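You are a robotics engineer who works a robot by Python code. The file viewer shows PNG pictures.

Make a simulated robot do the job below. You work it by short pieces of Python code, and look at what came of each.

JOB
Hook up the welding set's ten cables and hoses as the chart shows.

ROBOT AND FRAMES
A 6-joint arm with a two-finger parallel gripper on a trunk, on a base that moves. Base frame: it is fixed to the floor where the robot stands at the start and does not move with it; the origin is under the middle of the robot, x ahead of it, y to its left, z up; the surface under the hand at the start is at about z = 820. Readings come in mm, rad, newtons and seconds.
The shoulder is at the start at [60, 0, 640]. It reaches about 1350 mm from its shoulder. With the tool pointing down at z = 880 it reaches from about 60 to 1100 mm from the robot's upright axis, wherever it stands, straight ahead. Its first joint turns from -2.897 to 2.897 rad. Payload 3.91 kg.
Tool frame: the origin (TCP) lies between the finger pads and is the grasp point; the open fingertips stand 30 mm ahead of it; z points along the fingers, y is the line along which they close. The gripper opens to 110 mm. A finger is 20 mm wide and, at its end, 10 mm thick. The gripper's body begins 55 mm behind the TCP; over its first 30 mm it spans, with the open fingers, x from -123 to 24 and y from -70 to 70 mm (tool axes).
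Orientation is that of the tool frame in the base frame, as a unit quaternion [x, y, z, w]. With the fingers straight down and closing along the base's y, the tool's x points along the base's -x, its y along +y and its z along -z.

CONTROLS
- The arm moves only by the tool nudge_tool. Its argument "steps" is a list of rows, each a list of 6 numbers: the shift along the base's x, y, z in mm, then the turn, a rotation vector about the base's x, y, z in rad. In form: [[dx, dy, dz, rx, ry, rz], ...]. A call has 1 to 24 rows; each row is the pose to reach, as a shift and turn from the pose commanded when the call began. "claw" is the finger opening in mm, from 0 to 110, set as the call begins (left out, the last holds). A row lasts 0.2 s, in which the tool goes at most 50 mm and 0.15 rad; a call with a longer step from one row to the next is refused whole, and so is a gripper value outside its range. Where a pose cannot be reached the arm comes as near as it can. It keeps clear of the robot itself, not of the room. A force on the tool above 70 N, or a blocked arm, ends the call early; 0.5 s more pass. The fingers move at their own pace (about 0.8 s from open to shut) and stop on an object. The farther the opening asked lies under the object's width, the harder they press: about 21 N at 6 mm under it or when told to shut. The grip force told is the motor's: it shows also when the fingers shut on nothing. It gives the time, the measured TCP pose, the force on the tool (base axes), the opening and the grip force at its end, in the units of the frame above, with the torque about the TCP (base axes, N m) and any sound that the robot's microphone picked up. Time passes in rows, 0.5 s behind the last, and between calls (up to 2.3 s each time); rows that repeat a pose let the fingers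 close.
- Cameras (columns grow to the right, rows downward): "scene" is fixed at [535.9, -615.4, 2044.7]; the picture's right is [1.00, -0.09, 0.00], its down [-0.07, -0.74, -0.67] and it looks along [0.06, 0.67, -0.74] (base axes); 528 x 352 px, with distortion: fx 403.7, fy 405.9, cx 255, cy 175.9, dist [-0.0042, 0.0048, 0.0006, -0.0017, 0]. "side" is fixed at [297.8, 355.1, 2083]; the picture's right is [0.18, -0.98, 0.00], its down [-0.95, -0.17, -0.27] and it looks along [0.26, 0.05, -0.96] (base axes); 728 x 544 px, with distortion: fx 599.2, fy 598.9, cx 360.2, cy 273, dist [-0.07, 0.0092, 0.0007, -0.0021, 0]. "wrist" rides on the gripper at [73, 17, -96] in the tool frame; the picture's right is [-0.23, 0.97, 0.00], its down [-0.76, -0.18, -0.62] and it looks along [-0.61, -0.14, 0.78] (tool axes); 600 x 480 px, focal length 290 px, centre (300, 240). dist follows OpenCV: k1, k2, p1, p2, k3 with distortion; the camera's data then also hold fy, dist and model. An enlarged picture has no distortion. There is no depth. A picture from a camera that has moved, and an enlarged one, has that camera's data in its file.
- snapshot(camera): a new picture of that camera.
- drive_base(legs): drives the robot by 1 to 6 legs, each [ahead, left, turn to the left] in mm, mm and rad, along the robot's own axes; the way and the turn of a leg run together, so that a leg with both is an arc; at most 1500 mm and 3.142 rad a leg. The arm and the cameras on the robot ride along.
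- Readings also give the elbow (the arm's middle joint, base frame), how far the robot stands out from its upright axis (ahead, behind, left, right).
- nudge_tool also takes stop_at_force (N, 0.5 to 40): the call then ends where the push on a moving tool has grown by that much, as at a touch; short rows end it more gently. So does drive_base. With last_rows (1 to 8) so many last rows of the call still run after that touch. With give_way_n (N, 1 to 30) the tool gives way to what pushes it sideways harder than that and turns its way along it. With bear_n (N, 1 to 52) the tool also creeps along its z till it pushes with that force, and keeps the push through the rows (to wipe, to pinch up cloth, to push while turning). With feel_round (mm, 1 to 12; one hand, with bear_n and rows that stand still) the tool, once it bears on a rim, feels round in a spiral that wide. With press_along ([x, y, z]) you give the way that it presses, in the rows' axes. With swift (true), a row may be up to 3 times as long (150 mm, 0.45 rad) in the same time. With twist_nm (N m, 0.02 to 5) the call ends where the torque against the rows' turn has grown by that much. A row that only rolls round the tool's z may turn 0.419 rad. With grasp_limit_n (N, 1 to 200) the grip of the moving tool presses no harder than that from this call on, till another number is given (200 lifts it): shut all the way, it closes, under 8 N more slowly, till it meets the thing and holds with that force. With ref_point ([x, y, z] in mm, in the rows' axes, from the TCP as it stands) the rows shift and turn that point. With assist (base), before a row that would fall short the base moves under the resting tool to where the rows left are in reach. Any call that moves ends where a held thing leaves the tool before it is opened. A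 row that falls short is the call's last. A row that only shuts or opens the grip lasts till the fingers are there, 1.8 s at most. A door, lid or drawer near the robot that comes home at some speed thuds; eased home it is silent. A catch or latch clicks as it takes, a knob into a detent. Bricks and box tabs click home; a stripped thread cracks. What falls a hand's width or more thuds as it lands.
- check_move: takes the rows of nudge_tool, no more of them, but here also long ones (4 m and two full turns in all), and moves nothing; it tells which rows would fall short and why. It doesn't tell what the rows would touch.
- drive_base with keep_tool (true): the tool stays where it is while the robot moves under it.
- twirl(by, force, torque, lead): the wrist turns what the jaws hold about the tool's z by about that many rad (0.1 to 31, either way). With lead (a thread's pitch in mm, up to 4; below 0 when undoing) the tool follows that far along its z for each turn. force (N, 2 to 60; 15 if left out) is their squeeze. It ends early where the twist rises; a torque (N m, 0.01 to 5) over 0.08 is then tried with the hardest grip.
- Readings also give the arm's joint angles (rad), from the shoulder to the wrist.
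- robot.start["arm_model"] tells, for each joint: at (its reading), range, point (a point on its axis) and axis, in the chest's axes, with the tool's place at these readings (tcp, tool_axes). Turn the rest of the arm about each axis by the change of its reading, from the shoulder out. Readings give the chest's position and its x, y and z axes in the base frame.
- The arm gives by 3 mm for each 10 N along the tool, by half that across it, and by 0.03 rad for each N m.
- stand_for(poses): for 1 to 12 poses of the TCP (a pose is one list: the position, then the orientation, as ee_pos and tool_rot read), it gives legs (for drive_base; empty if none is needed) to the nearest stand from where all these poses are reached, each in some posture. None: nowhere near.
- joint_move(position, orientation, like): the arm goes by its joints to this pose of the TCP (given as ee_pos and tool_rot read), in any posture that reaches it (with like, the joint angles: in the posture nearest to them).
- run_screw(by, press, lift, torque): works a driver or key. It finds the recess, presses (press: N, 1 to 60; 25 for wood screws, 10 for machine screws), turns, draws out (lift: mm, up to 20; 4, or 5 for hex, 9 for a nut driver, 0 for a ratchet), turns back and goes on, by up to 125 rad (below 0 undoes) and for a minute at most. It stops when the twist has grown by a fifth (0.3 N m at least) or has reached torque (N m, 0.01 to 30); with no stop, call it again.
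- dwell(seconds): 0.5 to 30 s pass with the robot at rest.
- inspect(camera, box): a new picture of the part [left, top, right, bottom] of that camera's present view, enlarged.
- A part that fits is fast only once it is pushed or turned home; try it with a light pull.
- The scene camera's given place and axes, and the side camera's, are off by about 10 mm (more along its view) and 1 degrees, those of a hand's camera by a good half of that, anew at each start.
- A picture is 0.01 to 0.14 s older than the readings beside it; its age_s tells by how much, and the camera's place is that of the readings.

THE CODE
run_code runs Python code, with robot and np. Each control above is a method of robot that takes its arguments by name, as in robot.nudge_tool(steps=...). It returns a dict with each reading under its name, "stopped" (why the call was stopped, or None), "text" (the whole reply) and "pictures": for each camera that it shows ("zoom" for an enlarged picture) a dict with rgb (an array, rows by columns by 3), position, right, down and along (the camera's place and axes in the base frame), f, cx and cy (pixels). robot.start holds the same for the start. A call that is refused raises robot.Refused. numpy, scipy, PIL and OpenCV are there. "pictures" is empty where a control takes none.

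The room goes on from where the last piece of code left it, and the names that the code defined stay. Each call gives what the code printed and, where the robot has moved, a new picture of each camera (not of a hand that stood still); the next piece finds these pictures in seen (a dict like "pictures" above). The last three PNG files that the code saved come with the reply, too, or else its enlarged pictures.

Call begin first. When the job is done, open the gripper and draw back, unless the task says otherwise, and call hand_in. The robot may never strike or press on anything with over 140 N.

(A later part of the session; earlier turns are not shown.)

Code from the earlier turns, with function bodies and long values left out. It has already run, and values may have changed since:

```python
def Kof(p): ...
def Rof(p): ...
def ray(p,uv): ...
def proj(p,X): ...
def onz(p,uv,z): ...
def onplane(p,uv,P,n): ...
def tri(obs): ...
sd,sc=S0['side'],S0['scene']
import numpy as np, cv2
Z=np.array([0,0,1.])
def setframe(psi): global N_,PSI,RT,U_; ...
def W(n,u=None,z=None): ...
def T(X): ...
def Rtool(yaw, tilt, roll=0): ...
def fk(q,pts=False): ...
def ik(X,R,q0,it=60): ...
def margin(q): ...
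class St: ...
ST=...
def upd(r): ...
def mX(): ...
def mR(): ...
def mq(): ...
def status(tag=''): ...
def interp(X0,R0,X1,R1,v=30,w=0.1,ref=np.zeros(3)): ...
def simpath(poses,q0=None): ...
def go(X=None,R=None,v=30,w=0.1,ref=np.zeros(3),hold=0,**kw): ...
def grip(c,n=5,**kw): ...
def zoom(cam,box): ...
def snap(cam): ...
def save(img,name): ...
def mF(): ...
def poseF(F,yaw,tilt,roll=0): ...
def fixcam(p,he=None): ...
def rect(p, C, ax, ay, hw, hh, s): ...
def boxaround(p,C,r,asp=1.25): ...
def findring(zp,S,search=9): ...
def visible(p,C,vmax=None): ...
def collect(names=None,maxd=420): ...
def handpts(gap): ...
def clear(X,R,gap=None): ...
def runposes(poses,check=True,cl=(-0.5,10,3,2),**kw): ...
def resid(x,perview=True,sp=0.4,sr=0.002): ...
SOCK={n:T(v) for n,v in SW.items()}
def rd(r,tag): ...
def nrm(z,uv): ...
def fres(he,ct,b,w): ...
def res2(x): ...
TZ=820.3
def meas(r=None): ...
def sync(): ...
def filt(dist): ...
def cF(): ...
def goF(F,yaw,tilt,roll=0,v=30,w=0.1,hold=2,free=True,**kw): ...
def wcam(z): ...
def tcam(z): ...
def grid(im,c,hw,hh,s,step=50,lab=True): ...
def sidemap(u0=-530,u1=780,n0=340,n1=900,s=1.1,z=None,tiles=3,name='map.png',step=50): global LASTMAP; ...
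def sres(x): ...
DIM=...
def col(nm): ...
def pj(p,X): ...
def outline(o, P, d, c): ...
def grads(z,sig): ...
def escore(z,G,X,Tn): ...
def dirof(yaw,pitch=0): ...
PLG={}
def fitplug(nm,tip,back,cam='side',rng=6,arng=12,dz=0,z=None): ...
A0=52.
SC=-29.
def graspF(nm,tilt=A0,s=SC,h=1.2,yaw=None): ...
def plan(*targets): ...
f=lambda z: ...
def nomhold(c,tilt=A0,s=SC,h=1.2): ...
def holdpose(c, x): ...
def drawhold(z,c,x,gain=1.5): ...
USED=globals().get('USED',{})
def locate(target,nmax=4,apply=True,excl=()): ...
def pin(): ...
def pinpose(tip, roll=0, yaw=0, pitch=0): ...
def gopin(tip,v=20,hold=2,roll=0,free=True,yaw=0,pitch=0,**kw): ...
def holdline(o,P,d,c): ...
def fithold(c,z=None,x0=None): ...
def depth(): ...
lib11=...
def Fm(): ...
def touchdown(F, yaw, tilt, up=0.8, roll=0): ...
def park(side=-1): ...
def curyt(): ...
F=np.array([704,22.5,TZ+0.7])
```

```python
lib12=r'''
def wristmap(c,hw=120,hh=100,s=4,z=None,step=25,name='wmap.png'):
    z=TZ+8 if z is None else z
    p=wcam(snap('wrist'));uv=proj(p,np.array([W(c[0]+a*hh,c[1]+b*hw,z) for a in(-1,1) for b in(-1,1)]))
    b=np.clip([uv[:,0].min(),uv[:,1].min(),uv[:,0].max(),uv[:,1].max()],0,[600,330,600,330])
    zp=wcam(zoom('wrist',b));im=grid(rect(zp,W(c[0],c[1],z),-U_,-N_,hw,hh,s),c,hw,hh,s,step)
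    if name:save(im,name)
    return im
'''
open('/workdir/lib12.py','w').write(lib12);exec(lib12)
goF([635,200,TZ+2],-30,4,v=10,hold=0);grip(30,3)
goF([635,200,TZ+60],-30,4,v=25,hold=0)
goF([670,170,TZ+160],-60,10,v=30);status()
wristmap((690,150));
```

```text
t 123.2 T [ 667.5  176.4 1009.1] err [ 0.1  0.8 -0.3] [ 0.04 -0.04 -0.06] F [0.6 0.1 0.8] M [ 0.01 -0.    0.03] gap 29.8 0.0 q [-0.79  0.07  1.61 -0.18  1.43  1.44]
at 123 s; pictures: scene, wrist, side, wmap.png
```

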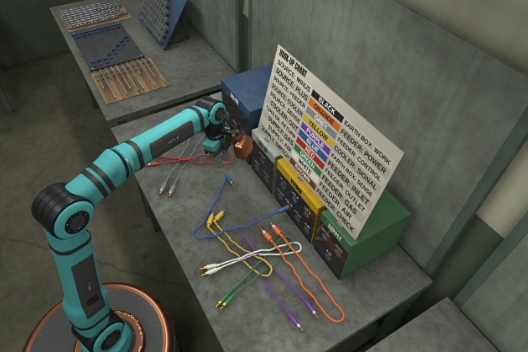

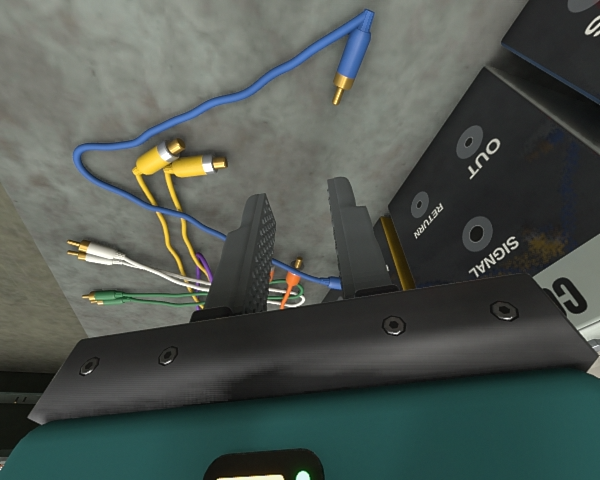

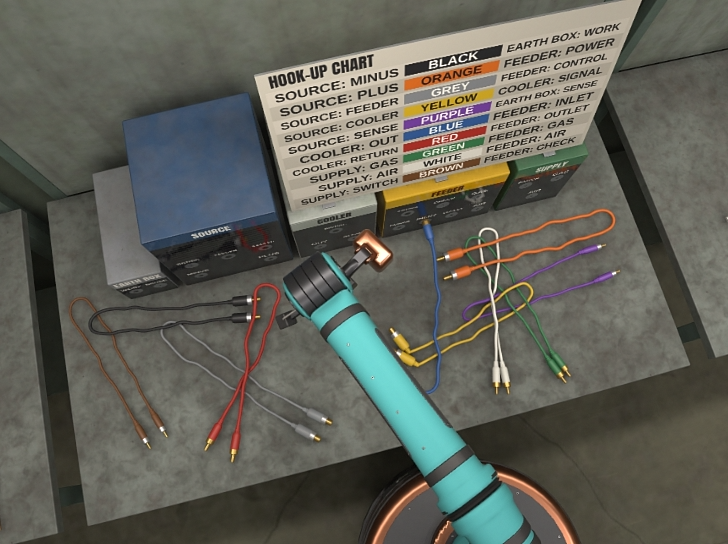

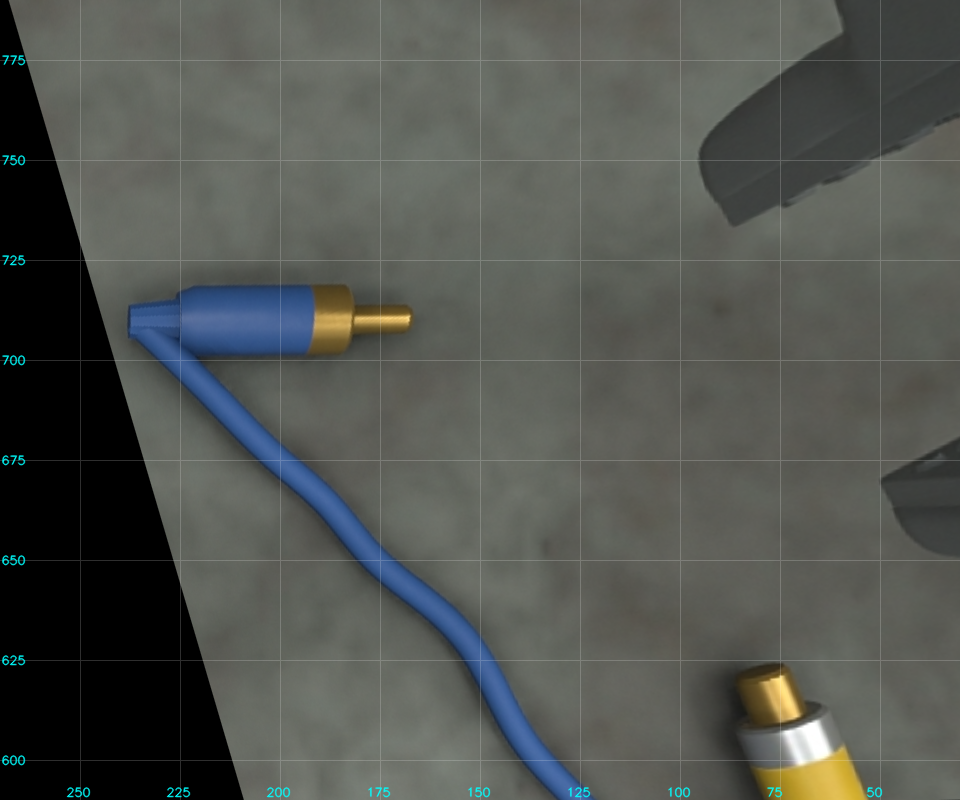

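```python
im=fitplug('blue1',(710,167),(710,225),cam='wrist')
g=PLG['blue1'];d=T(dirof(g['yaw']));F=g['P']-10*d;F[2]=TZ+1.5;y=g['yaw']
plan((F+[0,0,50],y,0),(F,y,0),([670,205,TZ+12],-5,0))
goF(F+[0,0,40],y,0,v=25,claw=27);goF(F+[0,0,1.5],y,0,v=8);status()
grip(0,5);status()
a=zoom('scene',[165,155,305,248])['rgb']
goF(F+[0,0,10],y,0,v=8,hold=0)
goF([672,200,TZ+12],-5,0,v=12,w=0.08);status()
b=zoom('scene',[165,155,305,248])['rgb']
save(np.hstack([a,b]),'two.png')
```

```text
blue1 [710.  184.  828.8] -89.4 0.56
[710. 194. 872.] [-89.   0.] margin 0.59 dq 0.08 [-0.74  0.18  1.67  0.    1.29  1.88] minJ6 1.29 [ 52. 126.  83.  44.]
[710. 194. 822.] [-89.   0.] margin 0.76 dq 0.04 [-0.74  0.2   1.74  0.    1.2   1.88] minJ6 1.20 [ 2. 76. 83. 44.]
[670. 205. 832.] [-5  0] margin 0.77 dq 0.10 [-0.78  0.14  1.79  0.    1.2   0.44] minJ6 1.20 [ 2. 77. 85. 17.]
 t 126.6 T [708.9 194.7 853.4] err [-0.5  0.4  0.1] [ 0.04 -0.06  0.04] F [-0.3  0.8  0. ] M [-0.01 -0.01  0.02] gap 26.9 0.0 q [-0.75  0.19  1.74 -0.    1.2   1.88] 
 t 128.0 T [709.9 194.3 853.2] err [ 0.5  0.  -0.1] [-0.03  0.04  0.04] F [-0.6 -0.2  1.2] M [ 0.02 -0.01  0.  ] gap 16.2 21.2 q [-0.74  0.2   1.74 -0.    1.21  1.88] 
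 t 133.4 T [672.6 199.8 862.4] err [ 0.2 -0.1  0. ] [-0.12  0.1   0.14] F [-0.5 -0.9 -0.4] M [0.02 0.   0.01] gap 16.0 20.7 q [-0.77  0.14  1.8  -0.    1.21  0.44]
at 133 s; pictures: scene, wrist, side, two.png
```

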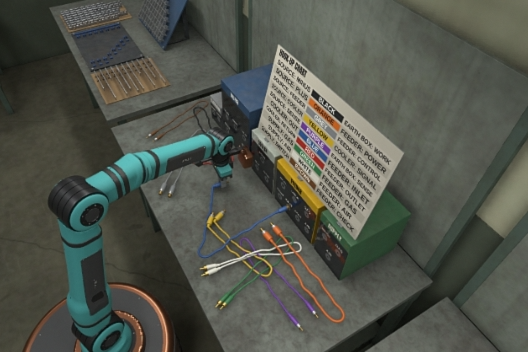

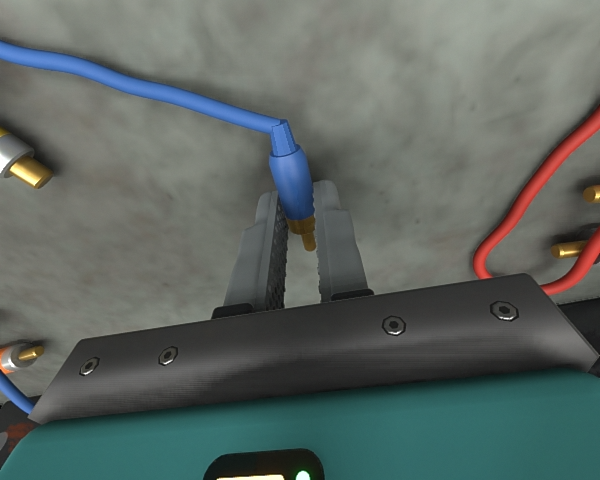

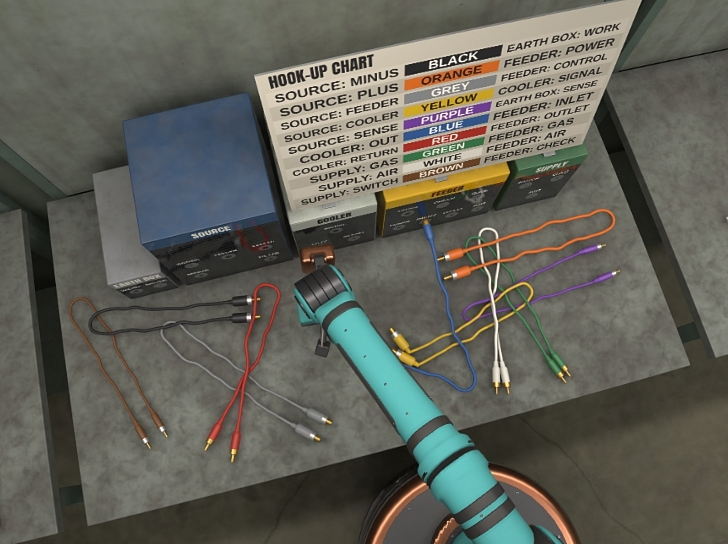

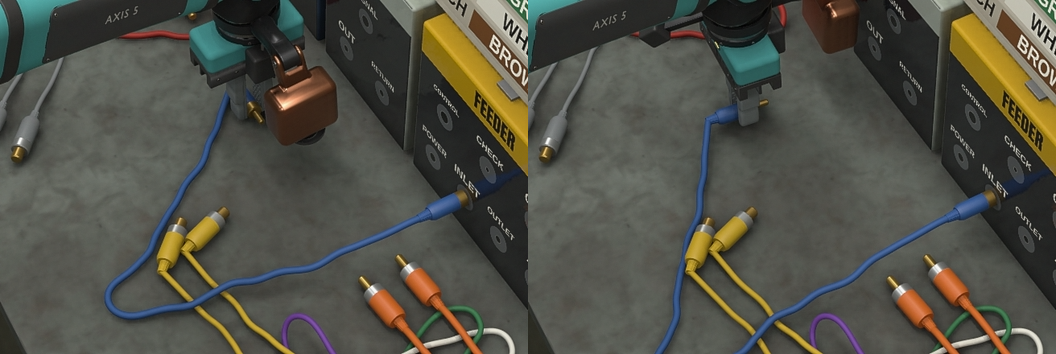

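```python
goF([672,200,TZ+1.8],-5,0,v=8,hold=1);grip(29,3);status()
goF([672,200,TZ+40],-5,0,v=20,hold=0)
goF([680,200,TZ+100],-5,15,v=30);status()
wristmap((660,190));
im=fitplug('blue1',(698,198),(650,202),cam='wrist',rng=10,arng=24);save(im,'plugs.png')
```

```text
t 135.0 T [673.7 200.8 853. ] err [0.9 0.4 0.3] [ 0.42 -0.11  0.07] F [ 0.9 -0.2  0.2] M [-0.01  0.    0.  ] gap 29.1 0.1 q [-0.77  0.14  1.81  0.    1.18  0.43] 
 t 136.9 T [672.6 199.4 947.7] err [ 0.2 -0.7 -0.8] [-0.03  0.13  0.09] F [-0.9  0.4 -1.4] M [-0.01 -0.02  0.02] gap 29.1 0.0 q [-0.81  0.03  1.78 -0.13  1.11  0.52] 
blue1 [683.7 198.8 828.8] -5.7 0.57
at 137 s; pictures: scene, wrist, side, wmap.png, plugs.png
```

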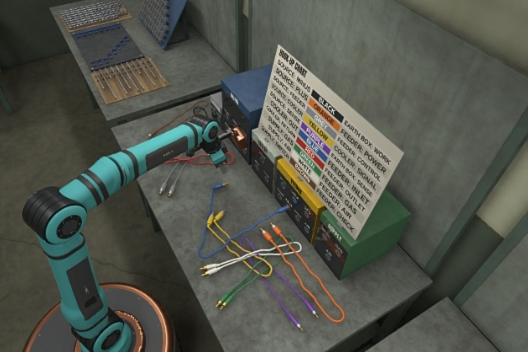

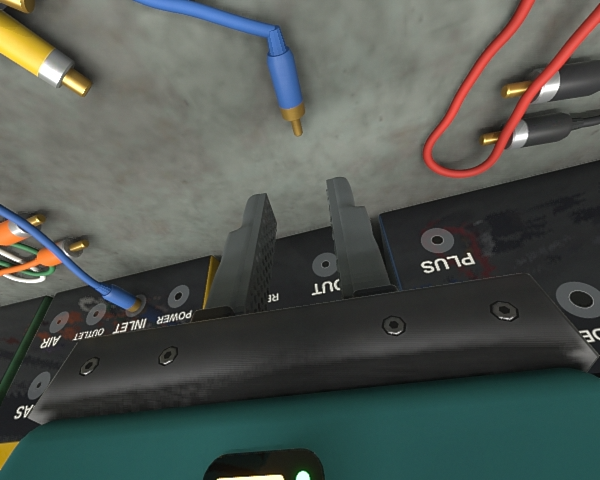

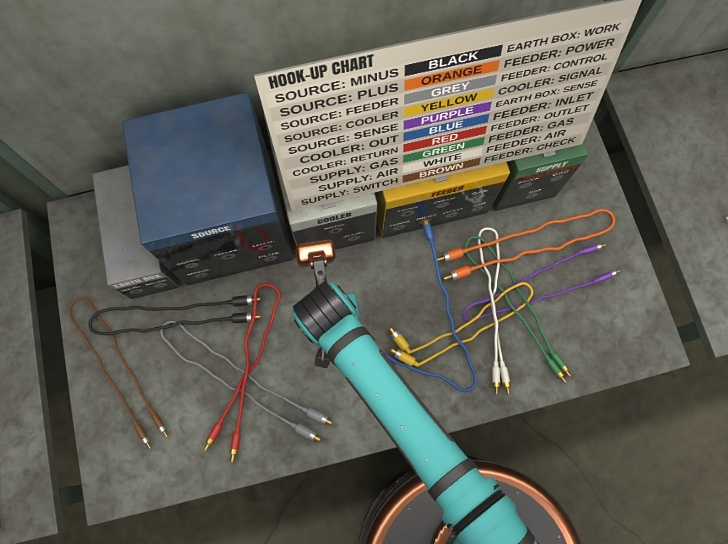

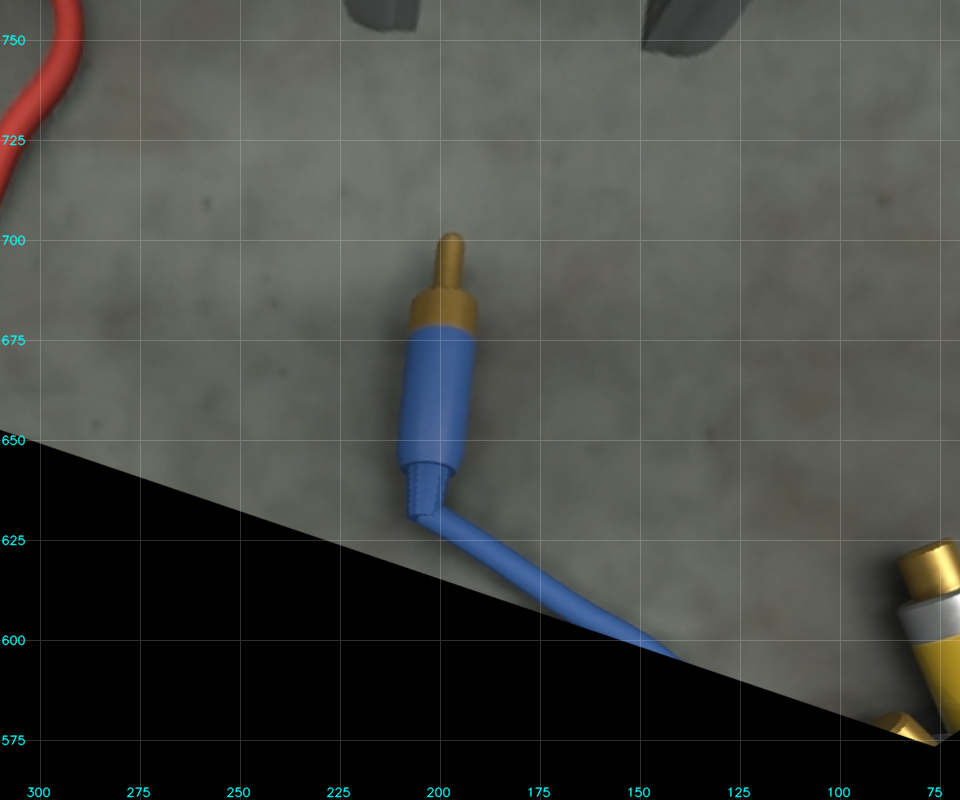

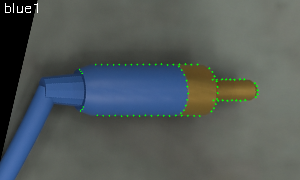

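```python
lib13=r'''
def heard(r): return [l for l in r['text'].split('\n') if l.startswith('heard')]
def pick(nm,gap=None,yaw=None,lift=40,s=SC,side=0,hov=45):
    c=col(nm);F=graspF(nm,s=s,h=0,yaw=yaw);y=PLG[nm]['yaw'] if yaw is None else yaw
    F=F+side*T(dirof(y+90))
    goF(F+[0,0,hov],y,A0,v=25,hold=1,claw=gap or 2*DIM[c][0]+13)
    if ST.r['stopped']: return None
    h=touchdown(F,y,A0,1.1)
    if h is None or h>1.6: print('NOT ON THE TABLE');return None
    grip(0,5,cl=(-5,6,3,2));status('gripped')
    if abs(ST.r['finger_gap']-(2*DIM[c][0]-1.2))>1.6: print('ODD GAP');return None
    a=fithold(c,x0=[0,0,0,0,SC-s])
    if lift: goF(cF()+[0,0,lift],y,A0,v=12,hold=0)
    return a
def depth():
    P,d=holdpose(ST.c,ST.hold);L=DIM[ST.c][2]
    return (T(meas()+mR()@(P+L*d))-SOCK[ST.sock]).round(1)
CLI=(20,15,3,1)
def aim(sock,roll=0):
    ST.sock=sock;ST.roll=roll;S_=SOCK[sock]
    im=fithold(ST.c,x0=ST.hold)
    gopin(S_+[-22,0,6],v=20,hold=1,roll=roll,cl=CLI)
    if ST.r['stopped']: return im
    gopin(S_+[-5,0,0],v=8,hold=3,roll=roll,cl=CLI)
    im=fithold(ST.c,x0=ST.hold)
    for k in range(4):
        t=locate(sock,3);e=pin()[0]-S_;print('pin',e.round(2),pin()[1].round(3))
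        if t is None or np.hypot(e[1],e[2])<0.35 or k==3:break
        gopin(np.r_[S_[0]-4,(S_+0.25*e)[1:]],v=3,hold=3,free=False,roll=roll,cl=CLI)
    return im
def push(fmax=22):
    L=DIM[ST.c][2];e=pin()[0]-SOCK[ST.sock];F0=Fm()
    r=go(ST.X+N_*(5-e[0]),v=1,hold=2,stop_at_force=7,cl=CLI);dp=depth();print('first',dp,Fm().round(1),r['stopped'])
    if r['stopped'] or dp[0]<2.2: return False
    snapd=False;cmd=5
    for k in range(20):
        st=max(2,L-3-cmd) if k==0 else 2
        r=go(ST.X+N_*st,v=1,hold=2,cl=(20,15,3,-8));cmd+=st;dp=depth();f=Fm();snapd|=bool(heard(r))
        print('  cmd',cmd,dp,f.round(1),T(r['moment']).round(2)[1],heard(r))
        if r['stopped'] or f[0]<-fmax or (snapd and f[0]<-15 and dp[0]>L-1.5) or cmd>L+10:break
    ST.cmd=cmd;ST.snap=snapd
    return snapd and dp[0]>L-1.8
def release(pull=True):
    L=DIM[ST.c][2];f=Fm();d0=depth()[0]
    go(ST.X+N_*(f[0]/3.4),v=2,hold=2,cl=(20,15,3,-8));ok=True
    if pull:
        for k in range(4):
            r=go(ST.X-N_*1.0,v=2,hold=2,cl=(20,15,3,-8));f=Fm();dp=depth()
            if f[0]>3.5 or heard(r):break
        print('pull',dp,f.round(1),heard(r));ok=f[0]>3.5 and dp[0]>d0-1.8 and not heard(r)
        go(ST.X+N_*(f[0]/3.4+0.7),v=2,hold=1,cl=(20,15,3,-8))
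    if not ok: print('PULL TEST FAILED');return False
    grip(2*DIM[ST.c][0]+12,3,cl=(20,15,3,-8));USED[ST.sock]=ST.c
    go(ST.X+W(-10,0,30),v=8,cl=(20,15,3,-8));status('released');return True
'''
open('/workdir/lib13.py','w').write(lib13);exec(lib13)
a=pick('blue1')
if a is not None:
    b=aim('cOUT');save(np.hstack([a,b]),'hold.png')
```

```text
touch True corner height 0.6 [ 1.4 -0.5  2.6]
gripped t 144.0 T [636.3 204.7 847.5] err [-1.6  2.  -0.8] [0.02 0.26 0.1 ] F [-0.4  0.1 -0.3] M [ 0.01  0.04 -0.01] gap 15.8 21.1 q [-0.95 -0.08  2.22 -1.23  0.52  1.6 ] 
hold blue [ 0.51 -0.2   0.08  0.01  0.  ] score 0.70
hold blue [ 0.52 -0.1   0.14 -0.07  0.  ] score 0.74
hold blue [ 0.49 -0.12  0.16 -0.05  0.  ] score 0.70
locate [0.35 0.52 0.53] [('cRETURN', 1.0, [-0.7, -0.54]), ('sPLUS', 1.0, [-0.34, -0.65]), ('fPOWER', 1.0, [-0.89, -0.51])]
pin [-4.82  0.56  0.3 ] [ 1.     0.003 -0.002]
locate [-0.06  0.26  0.38] [('cRETURN', 1.0, [-0.1, -0.33]), ('sPLUS', 1.0, [-0.34, -0.48]), ('fPOWER', 1.0, [-0.45, -0.31])]
pin [-4.06  0.39  0.45] [ 1. -0. -0.]
locate [-0.15  0.29 -0.38] [('cRETURN', 1.0, [-0.08, 0.44]), ('sPLUS', 1.0, [-0.43, 0.28]), ('fPOWER', 1.0, [-0.4, 0.45])]
pin [-4.15  0.39 -0.26] [ 1. -0. -0.]
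locate [ 0.46 -0.21  0.17] [('cRETURN', 1.0, [0.09, -0.18]), ('sPLUS', 1.0, [0.4, -0.31]), ('fPOWER', 1.0, [-0.58, -0.15])]
pin [-3.54 -0.11  0.1 ] [ 1. -0. -0.]
at 151 s; pictures: scene, wrist, side, hold.png
```

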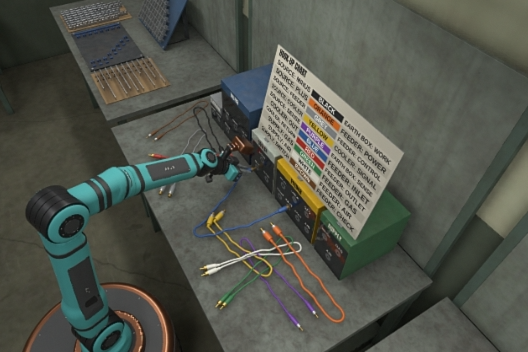

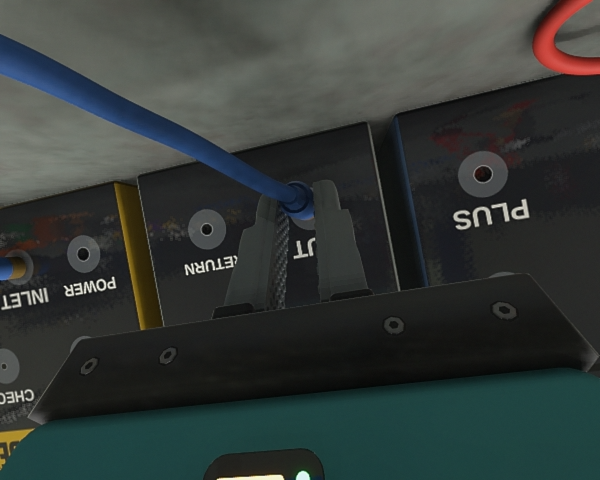

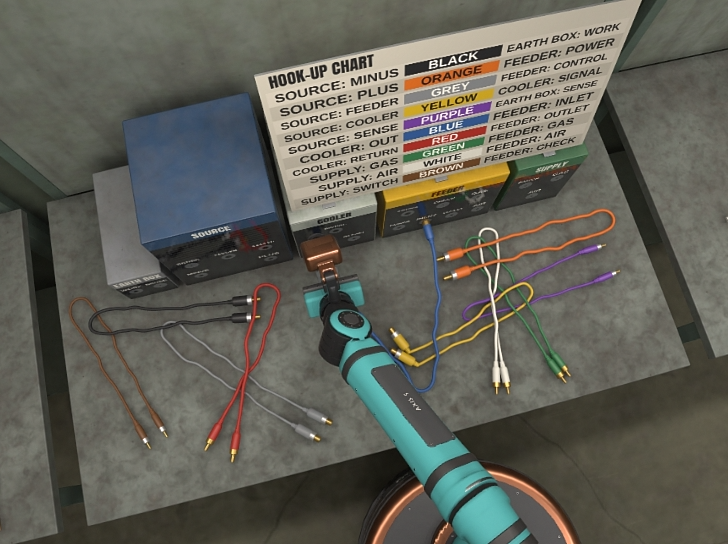

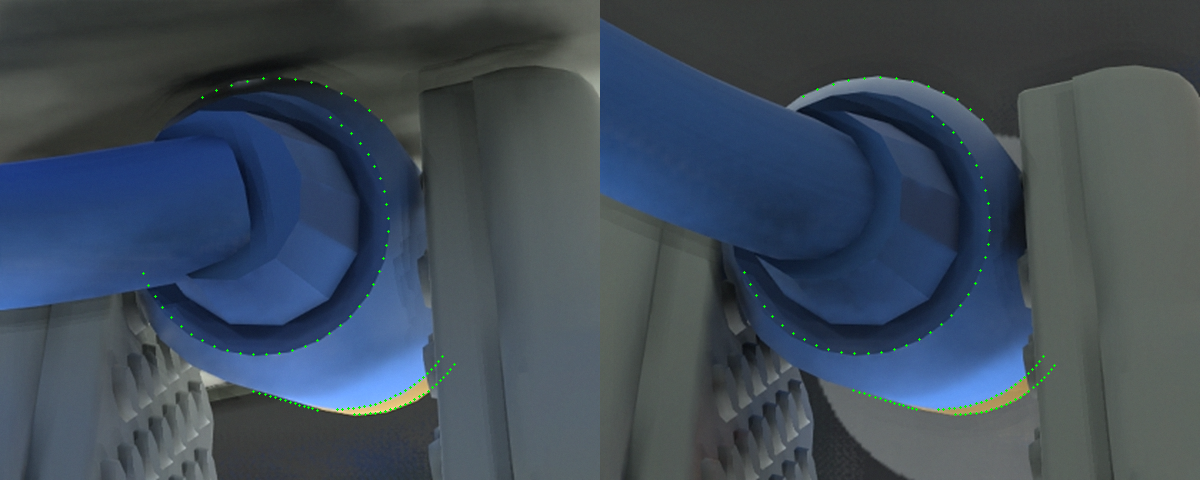

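```python
ok=push();print(ok)
if ok and release():
    goF([700,180,980],0,40,v=25,hold=0)
    a=zoom('scene',[195,140,305,214])['rgb'];save(a,'look.png')
    park();sidemap()
```

```text
first [2.1 2.5 0.4] [-1.5  1.5 -1. ] None
False
at 154 s; pictures: scene, wrist, side
```

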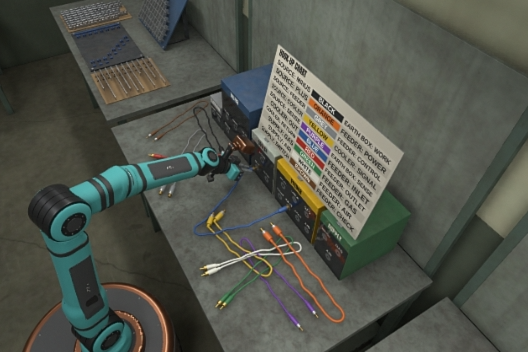

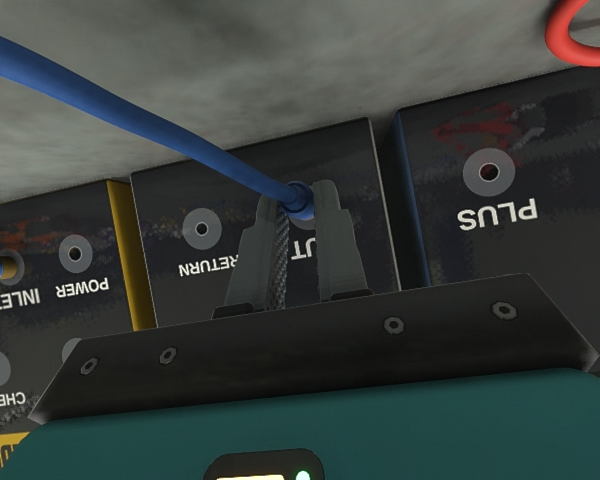

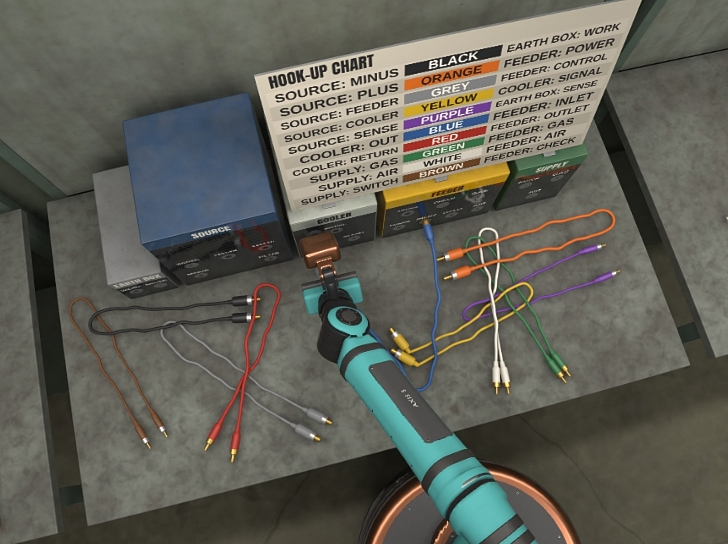

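```python
status();t=locate('cOUT',3,apply=False);print(pin()[0]-SOCK['cOUT']+t);im=fithold('blue',x0=ST.hold);print(pin()[0]-SOCK['cOUT']+t)
zoom('scene',[215,145,275,185]);print(ST.r['text'])
```

```text
t 153.7 T [763.3 185.3 889.2] err [-2.9  2.8  0.3] [-0.16 -0.03 -0.05] F [-1.3  2.  -0.6] M [0.02 0.05 0.11] gap 15.8 21.3 q [-0.79  0.05  2.   -0.96  0.35  1.16] 
locate [-1.41 -0.05  0.23] [('cRETURN', 1.0, [0.71, -0.12]), ('sPLUS', 1.0, [-0.64, 0.33]), ('fPOWER', 1.0, [1.69, -0.38])]
[ 3.587 -0.167  0.333]
hold blue [ 0.49 -0.15  0.16 -0.09  0.  ] score 0.71
[ 3.587 -0.195  0.311]
clock: 153.7
ee_pos: [620.1, 482.2, 889.2]
tool_rot: [-0.189, 0.878, 0.091, 0.43]
wrist_force: [-2.0, 1.3, -0.6]
mean force: [-2.02, 0.78, -0.97]
moment: [0.0, 0.06, 0.11]
finger_gap: 15.8
gripper_force: 21.3
joint angles: [-0.787, 0.052, 0.0, 2.002, -0.963, 0.353, 1.161]
elbow: [113.4, 55.1, 1229.2]
joints allow a turn about the tool's z of: [1.745, -4.189]
robot x, y, heading: [0.7, 0.3, -0.004]
stands out: [673.0, 305.0, 533.0, 305.0]
chest position: [60.9, 1.1, 638.6]
chest axes: [[1.0, 0.0001, -0.0025], [-0.0001, 1.0, -0.0017], [0.0025, 0.0017, 1.0]]
at 154 s; pictures: 424_zoom.png, 425_zoom.png, 426_zoom.png
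```

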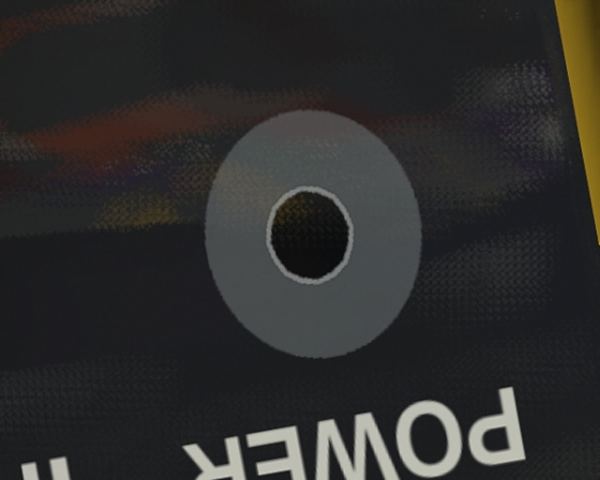

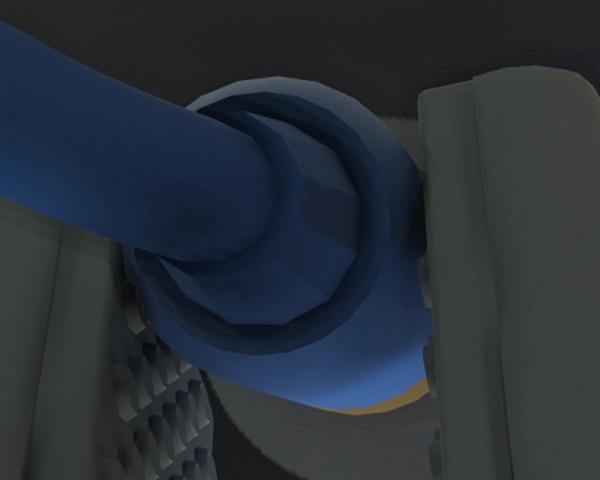

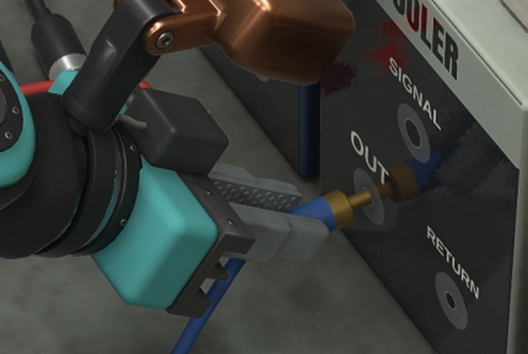

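```python
lib14=r'''
def push(fmax=22):
    L=DIM[ST.c][2];e=pin()[0]-SOCK[ST.sock]
    if e[0]<4.5:
        r=go(ST.X+N_*(5-e[0]),v=1,hold=2,stop_at_force=7,cl=CLI);dp=depth();print('first',dp,Fm().round(1),r['stopped'])
        if r['stopped'] or Fm()[0]<-8: return False
    snapd=False;cmd=(pin()[0]-SOCK[ST.sock])[0]
    for k in range(20):
        st=max(2,L-3-cmd) if k==0 else 2
        r=go(ST.X+N_*st,v=1,hold=2,cl=(20,15,3,-8));cmd+=st;dp=depth();f=Fm();snapd|=bool(heard(r))
        print('  cmd %.1f'%cmd,dp,f.round(1),T(r['moment']).round(2)[1],heard(r))
        if r['stopped'] or f[0]<-fmax or (snapd and f[0]<-15 and cmd+f[0]/3.3>L-1.5) or cmd>L+10:break
    ST.cmd=cmd;ST.snap=snapd
    return snapd
def release(pull=True):
    L=DIM[ST.c][2];f=Fm()
    go(ST.X+N_*(f[0]/3.4),v=2,hold=2,cl=(20,15,3,-8));ok=True
    if pull:
        for k in range(4):
            r=go(ST.X-N_*1.0,v=2,hold=2,cl=(20,15,3,-8));f=Fm();dp=depth()
            if f[0]>3.5 or heard(r):break
        print('pull',k+1,dp,f.round(1),heard(r));ok=f[0]>3.5 and dp[0]>L-3 and not heard(r)
        go(ST.X+N_*(f[0]/3.4+0.7),v=2,hold=1,cl=(20,15,3,-8))
    if not ok: print('PULL TEST FAILED');return False
    grip(2*DIM[ST.c][0]+12,3,cl=(20,15,3,-8));USED[ST.sock]=ST.c
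    go(ST.X+W(-10,0,30),v=8,cl=(20,15,3,-8));status('released');return True
def sceneat(sock,r=70):
    uv=proj(sc,W(SOCK[sock]+[-20,0,0]))[0]+[1,-3];h=r*sc['f']/np.linalg.norm(W(SOCK[sock])-sc['position'])
    return zoom('scene',[uv[0]-1.5*h,uv[1]-h,uv[0]+1.5*h,uv[1]+h])['rgb']
'''
open('/workdir/lib14.py','w').write(lib14);exec(lib14)
ok=push();print(ok)
if ok and release():
    goF([700,180,980],0,40,v=25,hold=0)
    save(sceneat('cOUT'),'look.png')
    park();sidemap()
```

```text
cmd 13.0 [ 9.1  0.1 -0.3] [-7.8  1.7 -0.7] 0.19 []
  cmd 15.0 [11.  -0.3 -0.1] [-11.5   1.2   0.7] 0.15 []
  cmd 17.0 [12.8  1.3 -0.7] [-10.1   1.5  -0.9] 0.23 []
  cmd 19.0 [14.6 -1.  -0.3] [-10.4   1.4  -1.1] 0.22 ['heard: snap']
  cmd 21.0 [15.  -1.  -0.5] [-14.5   1.2  -2.1] 0.26 []
  cmd 23.0 [15.  -0.9 -0.5] [-21.6   1.9  -2.1] 0.37 []
True
pull 2 [15.  -0.8 -0.4] [ 4.1  2.2 -1.2] []
released t 166.2 T [766.4 182.1 918.3] err [-1.5 -0.5 -0.6] [-0.01 -0.06 -0.1 ] F [ 0.1  0.9 -0.5] M [-0.01 -0.01  0.02] gap 29.5 0.0 q [-0.78  0.04  1.96 -0.84  0.38  1.03]
at 173 s; pictures: scene, wrist, side, look.png, map.png
```

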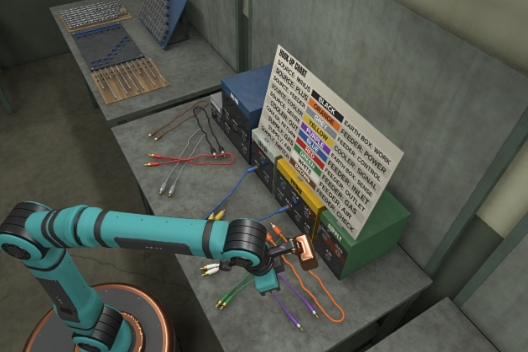

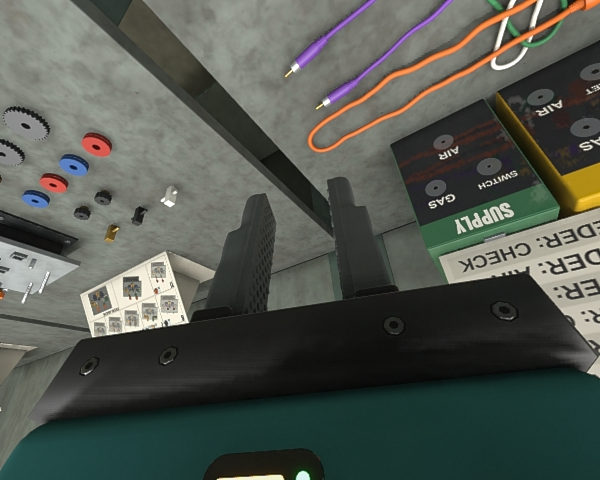

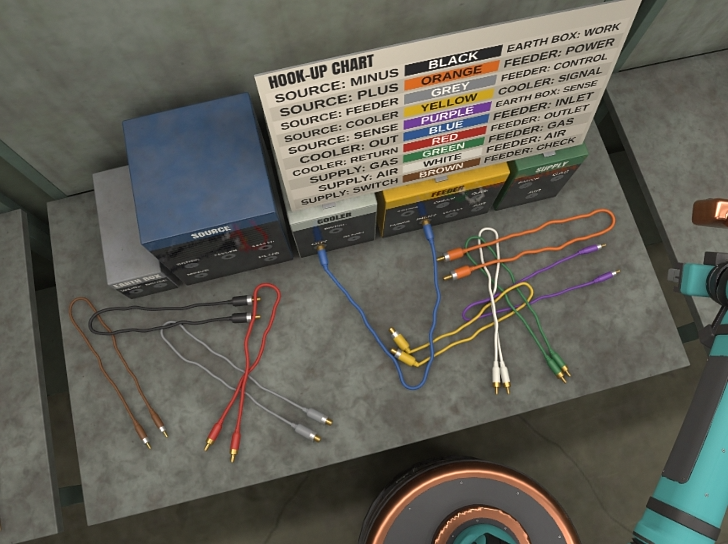

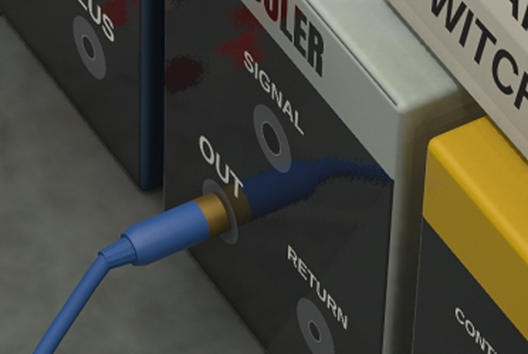

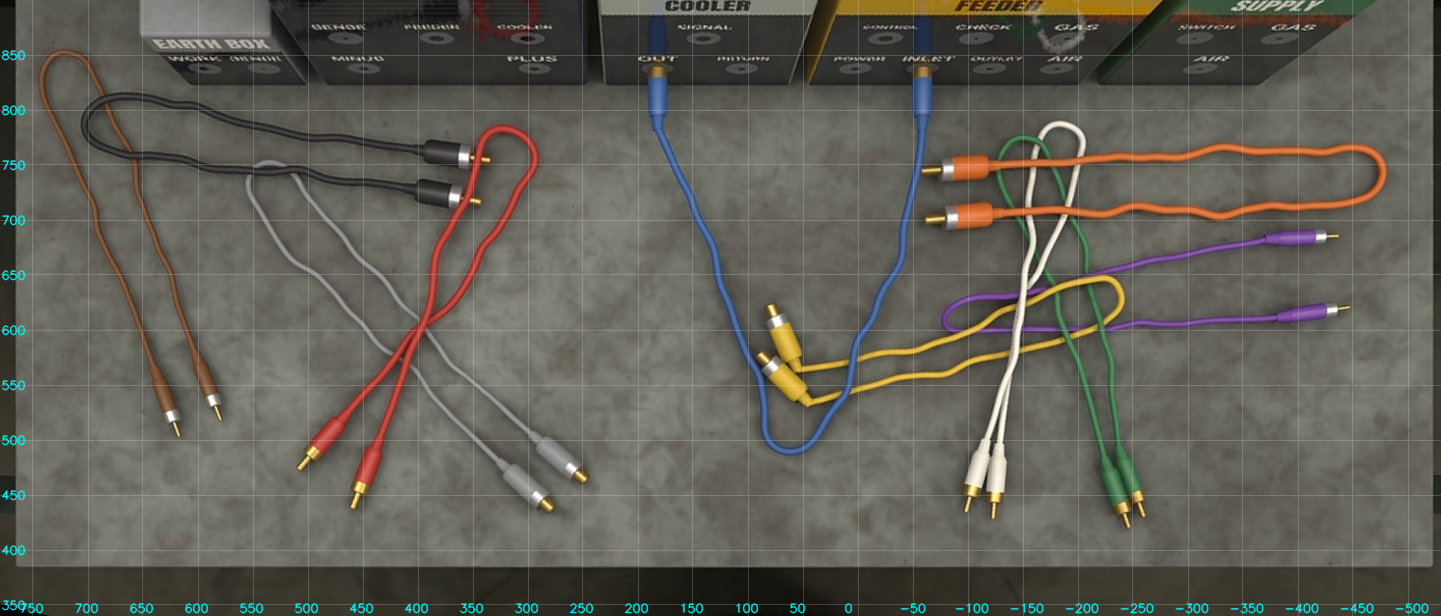

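```python
sidemap(-130,250,440,720,s=3,tiles=1,step=25,z=TZ+8);
```

```text
at 173 s; pictures: map.png
```

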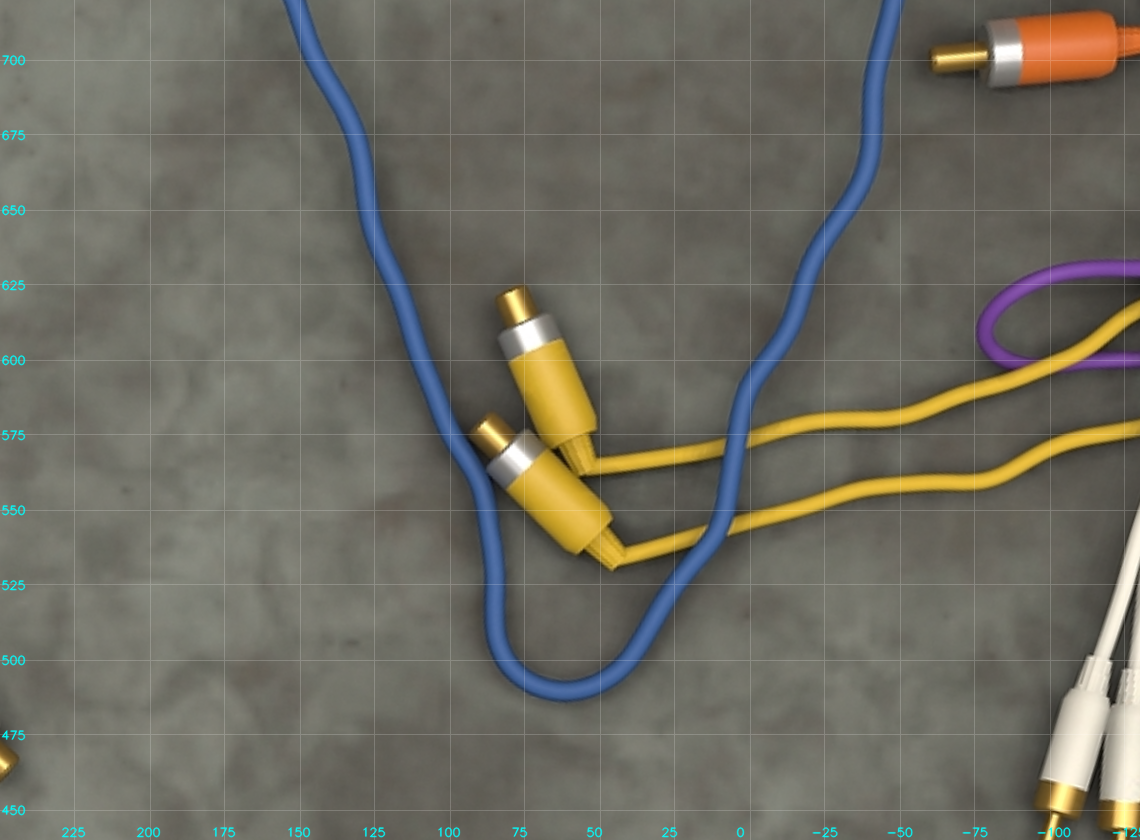

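```python
lib15=r'''
def vpick(nm,s=-20,gap=None,flip=False,tilt=0,h=1.5,side=0,dyaw=0):
    g=PLG[nm];c=col(nm);y=g['yaw']+dyaw;F=g['P']+s*T(dirof(g['yaw']))+side*T(dirof(g['yaw']+90));F[2]=TZ+h+10*abs(np.sin(np.radians(tilt)))
    if flip:y=y+180 if y<0 else y-180
    goF(F+[0,0,45],y,tilt,v=30,hold=1,claw=gap or 2*DIM[c][0]+10)
    r=goF(F+[0,0,22],y,tilt,v=12,hold=0,free=False)
    r=go(ST.X-Z*22,v=5,hold=1,stop_at_force=3)
    if r['stopped'] and cF()[2]>F[2]+2.5: status('BLOCKED');return False
    grip(0,5,cl=(-5,6,3,2));status('gripped');return y
def vplace(F,yaw,gap,tilt=0,up=50):
    goF([F[0],F[1],TZ+12+10*abs(np.sin(np.radians(tilt)))],yaw,tilt,v=12,hold=0)
    r=go(ST.X-Z*10,v=4,hold=1,stop_at_force=3,cl=(-5,6,3,2))
    grip(gap,3,cl=(-5,6,3,2));goF(cF()+[0,0,up],yaw,tilt,v=20,hold=0,cl=(-5,6,3,2))
'''
open('/workdir/lib15.py','w').write(lib15);exec(lib15)
im=fitplug('yellow1',(622,80),(575,59))
goF([600,70,1000],23,0,v=45,w=.13,hold=0)
y=vpick('yellow1',s=-8,gap=28)
if y is not False:
    F=cF();goF(F+[0,0,35],y,0,v=10,hold=0)
    goF([600,170,TZ+36],y,0,v=15,hold=0);status()
    a=zoom('scene',[165,155,305,248])['rgb']
    goF([605,275,TZ+30],y,0,v=15,hold=0);status()
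    b=zoom('scene',[165,155,305,248])['rgb'];save(np.hstack([a,b]),'two.png')
```

```text
yellow1 [611.7  75.5 830.3] 23.0 0.74
gripped t 181.8 T [605.6  72.9 851.7] err [ 1.3  0.4 -0.1] [-0.11  0.   -0.18] F [ 0.  -0.2  2.1] M [0.01 0.02 0.02] gap 18.7 21.2 q [-0.6  -0.02  2.   -0.    1.16 -0.22] 
 t 185.0 T [600.9 169.6 886.9] err [ 0.5 -0.2  0.3] [0.14 0.14 0.05] F [ 0.5 -0.2 -1. ] M [-0.04 -0.02  0.06] gap 18.7 21.8 q [-0.76  0.    1.91  0.    1.23 -0.06] 
 t 187.3 T [605.1 276.5 880.8] err [0.1 0.8 0.3] [0.14 0.14 0.05] F [ 0.1 -0.1 -0.5] M [-0.03 -0.01  0.03] gap 18.7 21.4 q [-0.92  0.08  1.83  0.    1.23  0.09]
at 187 s; pictures: scene, wrist, side, two.png
```

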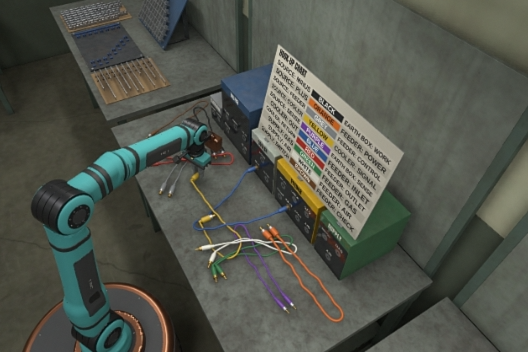

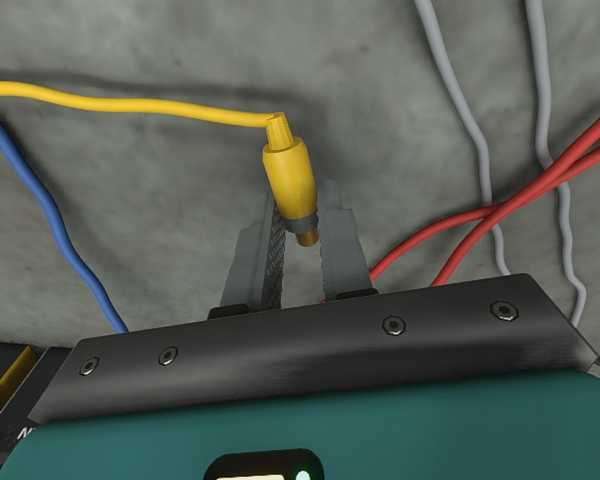

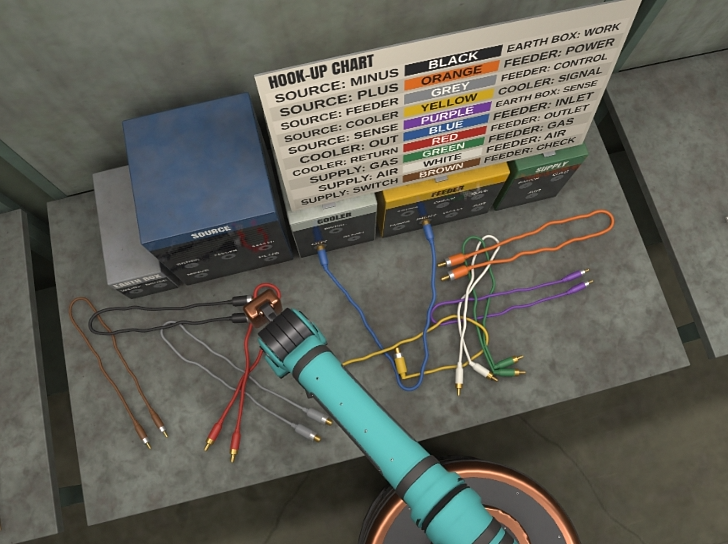

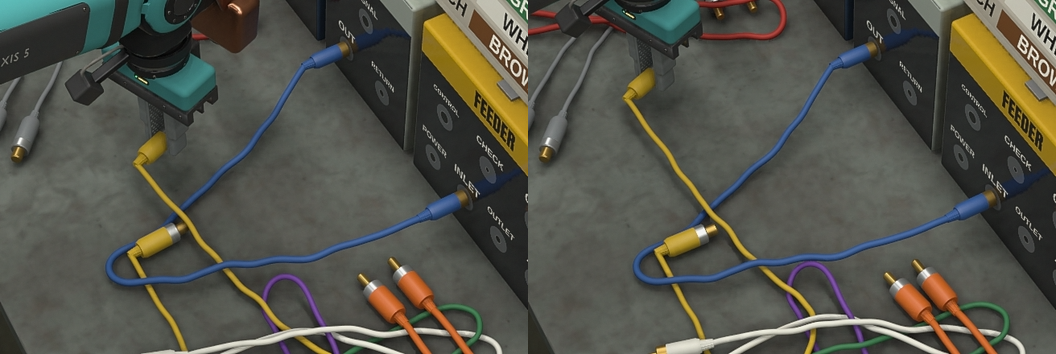

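```python
vplace([605,275],y,30);status()
park();sidemap();
```

```text
t 191.8 T [605.1 274.7 901.9] err [-0.  -0.1 -0.1] [-0.   -0.07  0.05] F [-0.1 -0.3 -0.2] M [ 0.01 -0.    0.  ] gap 29.8 0.1 q [-0.92  0.07  1.8  -0.    1.26  0.1 ]
at 198 s; pictures: scene, wrist, side, map.png
```

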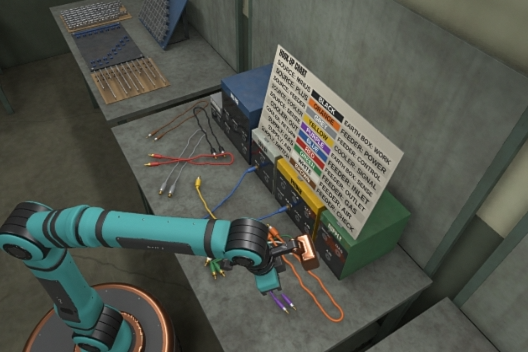

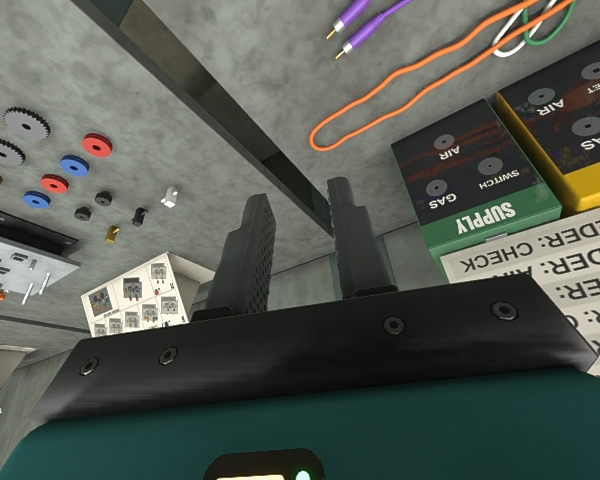

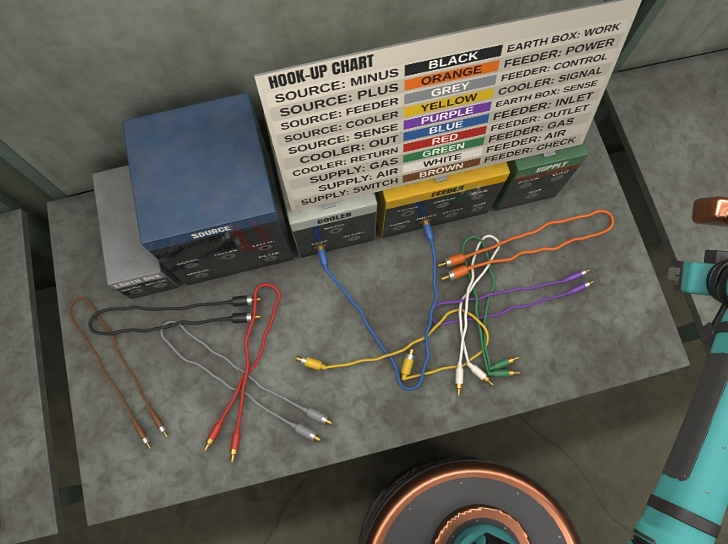

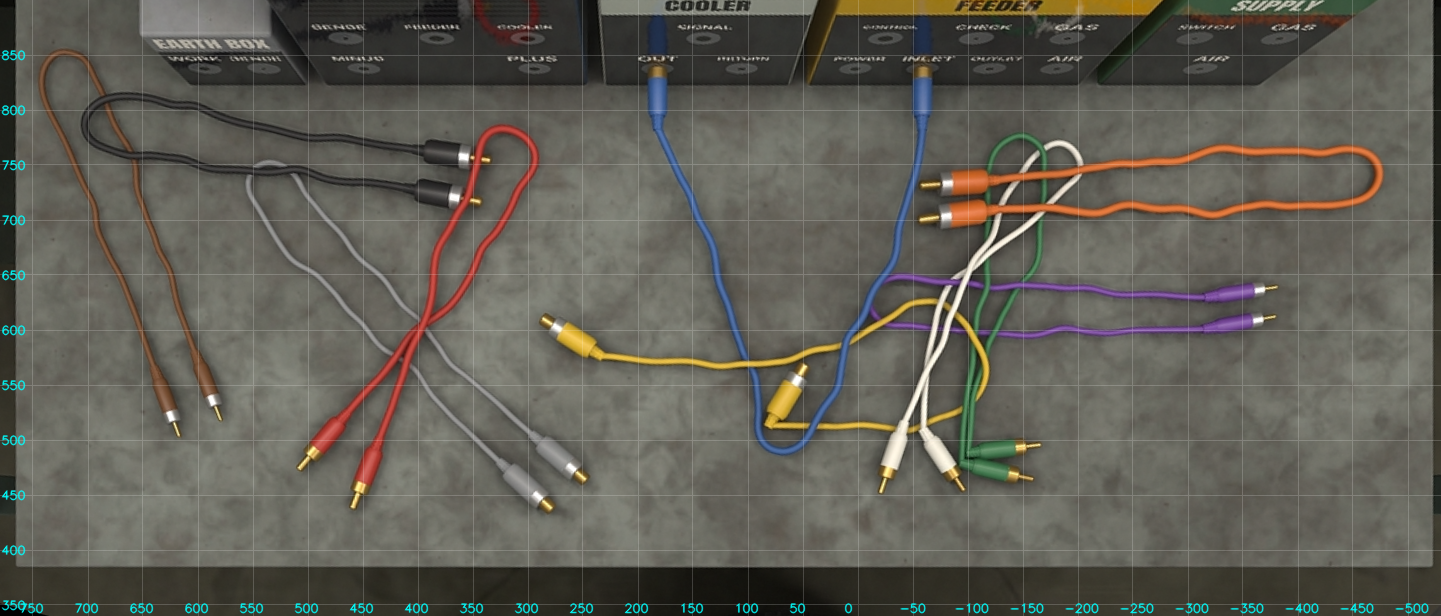

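```python
a=sidemap(-230,120,420,800,s=3,tiles=2,step=25,z=TZ+8);
```

```text
at 198 s; pictures: map.png
```

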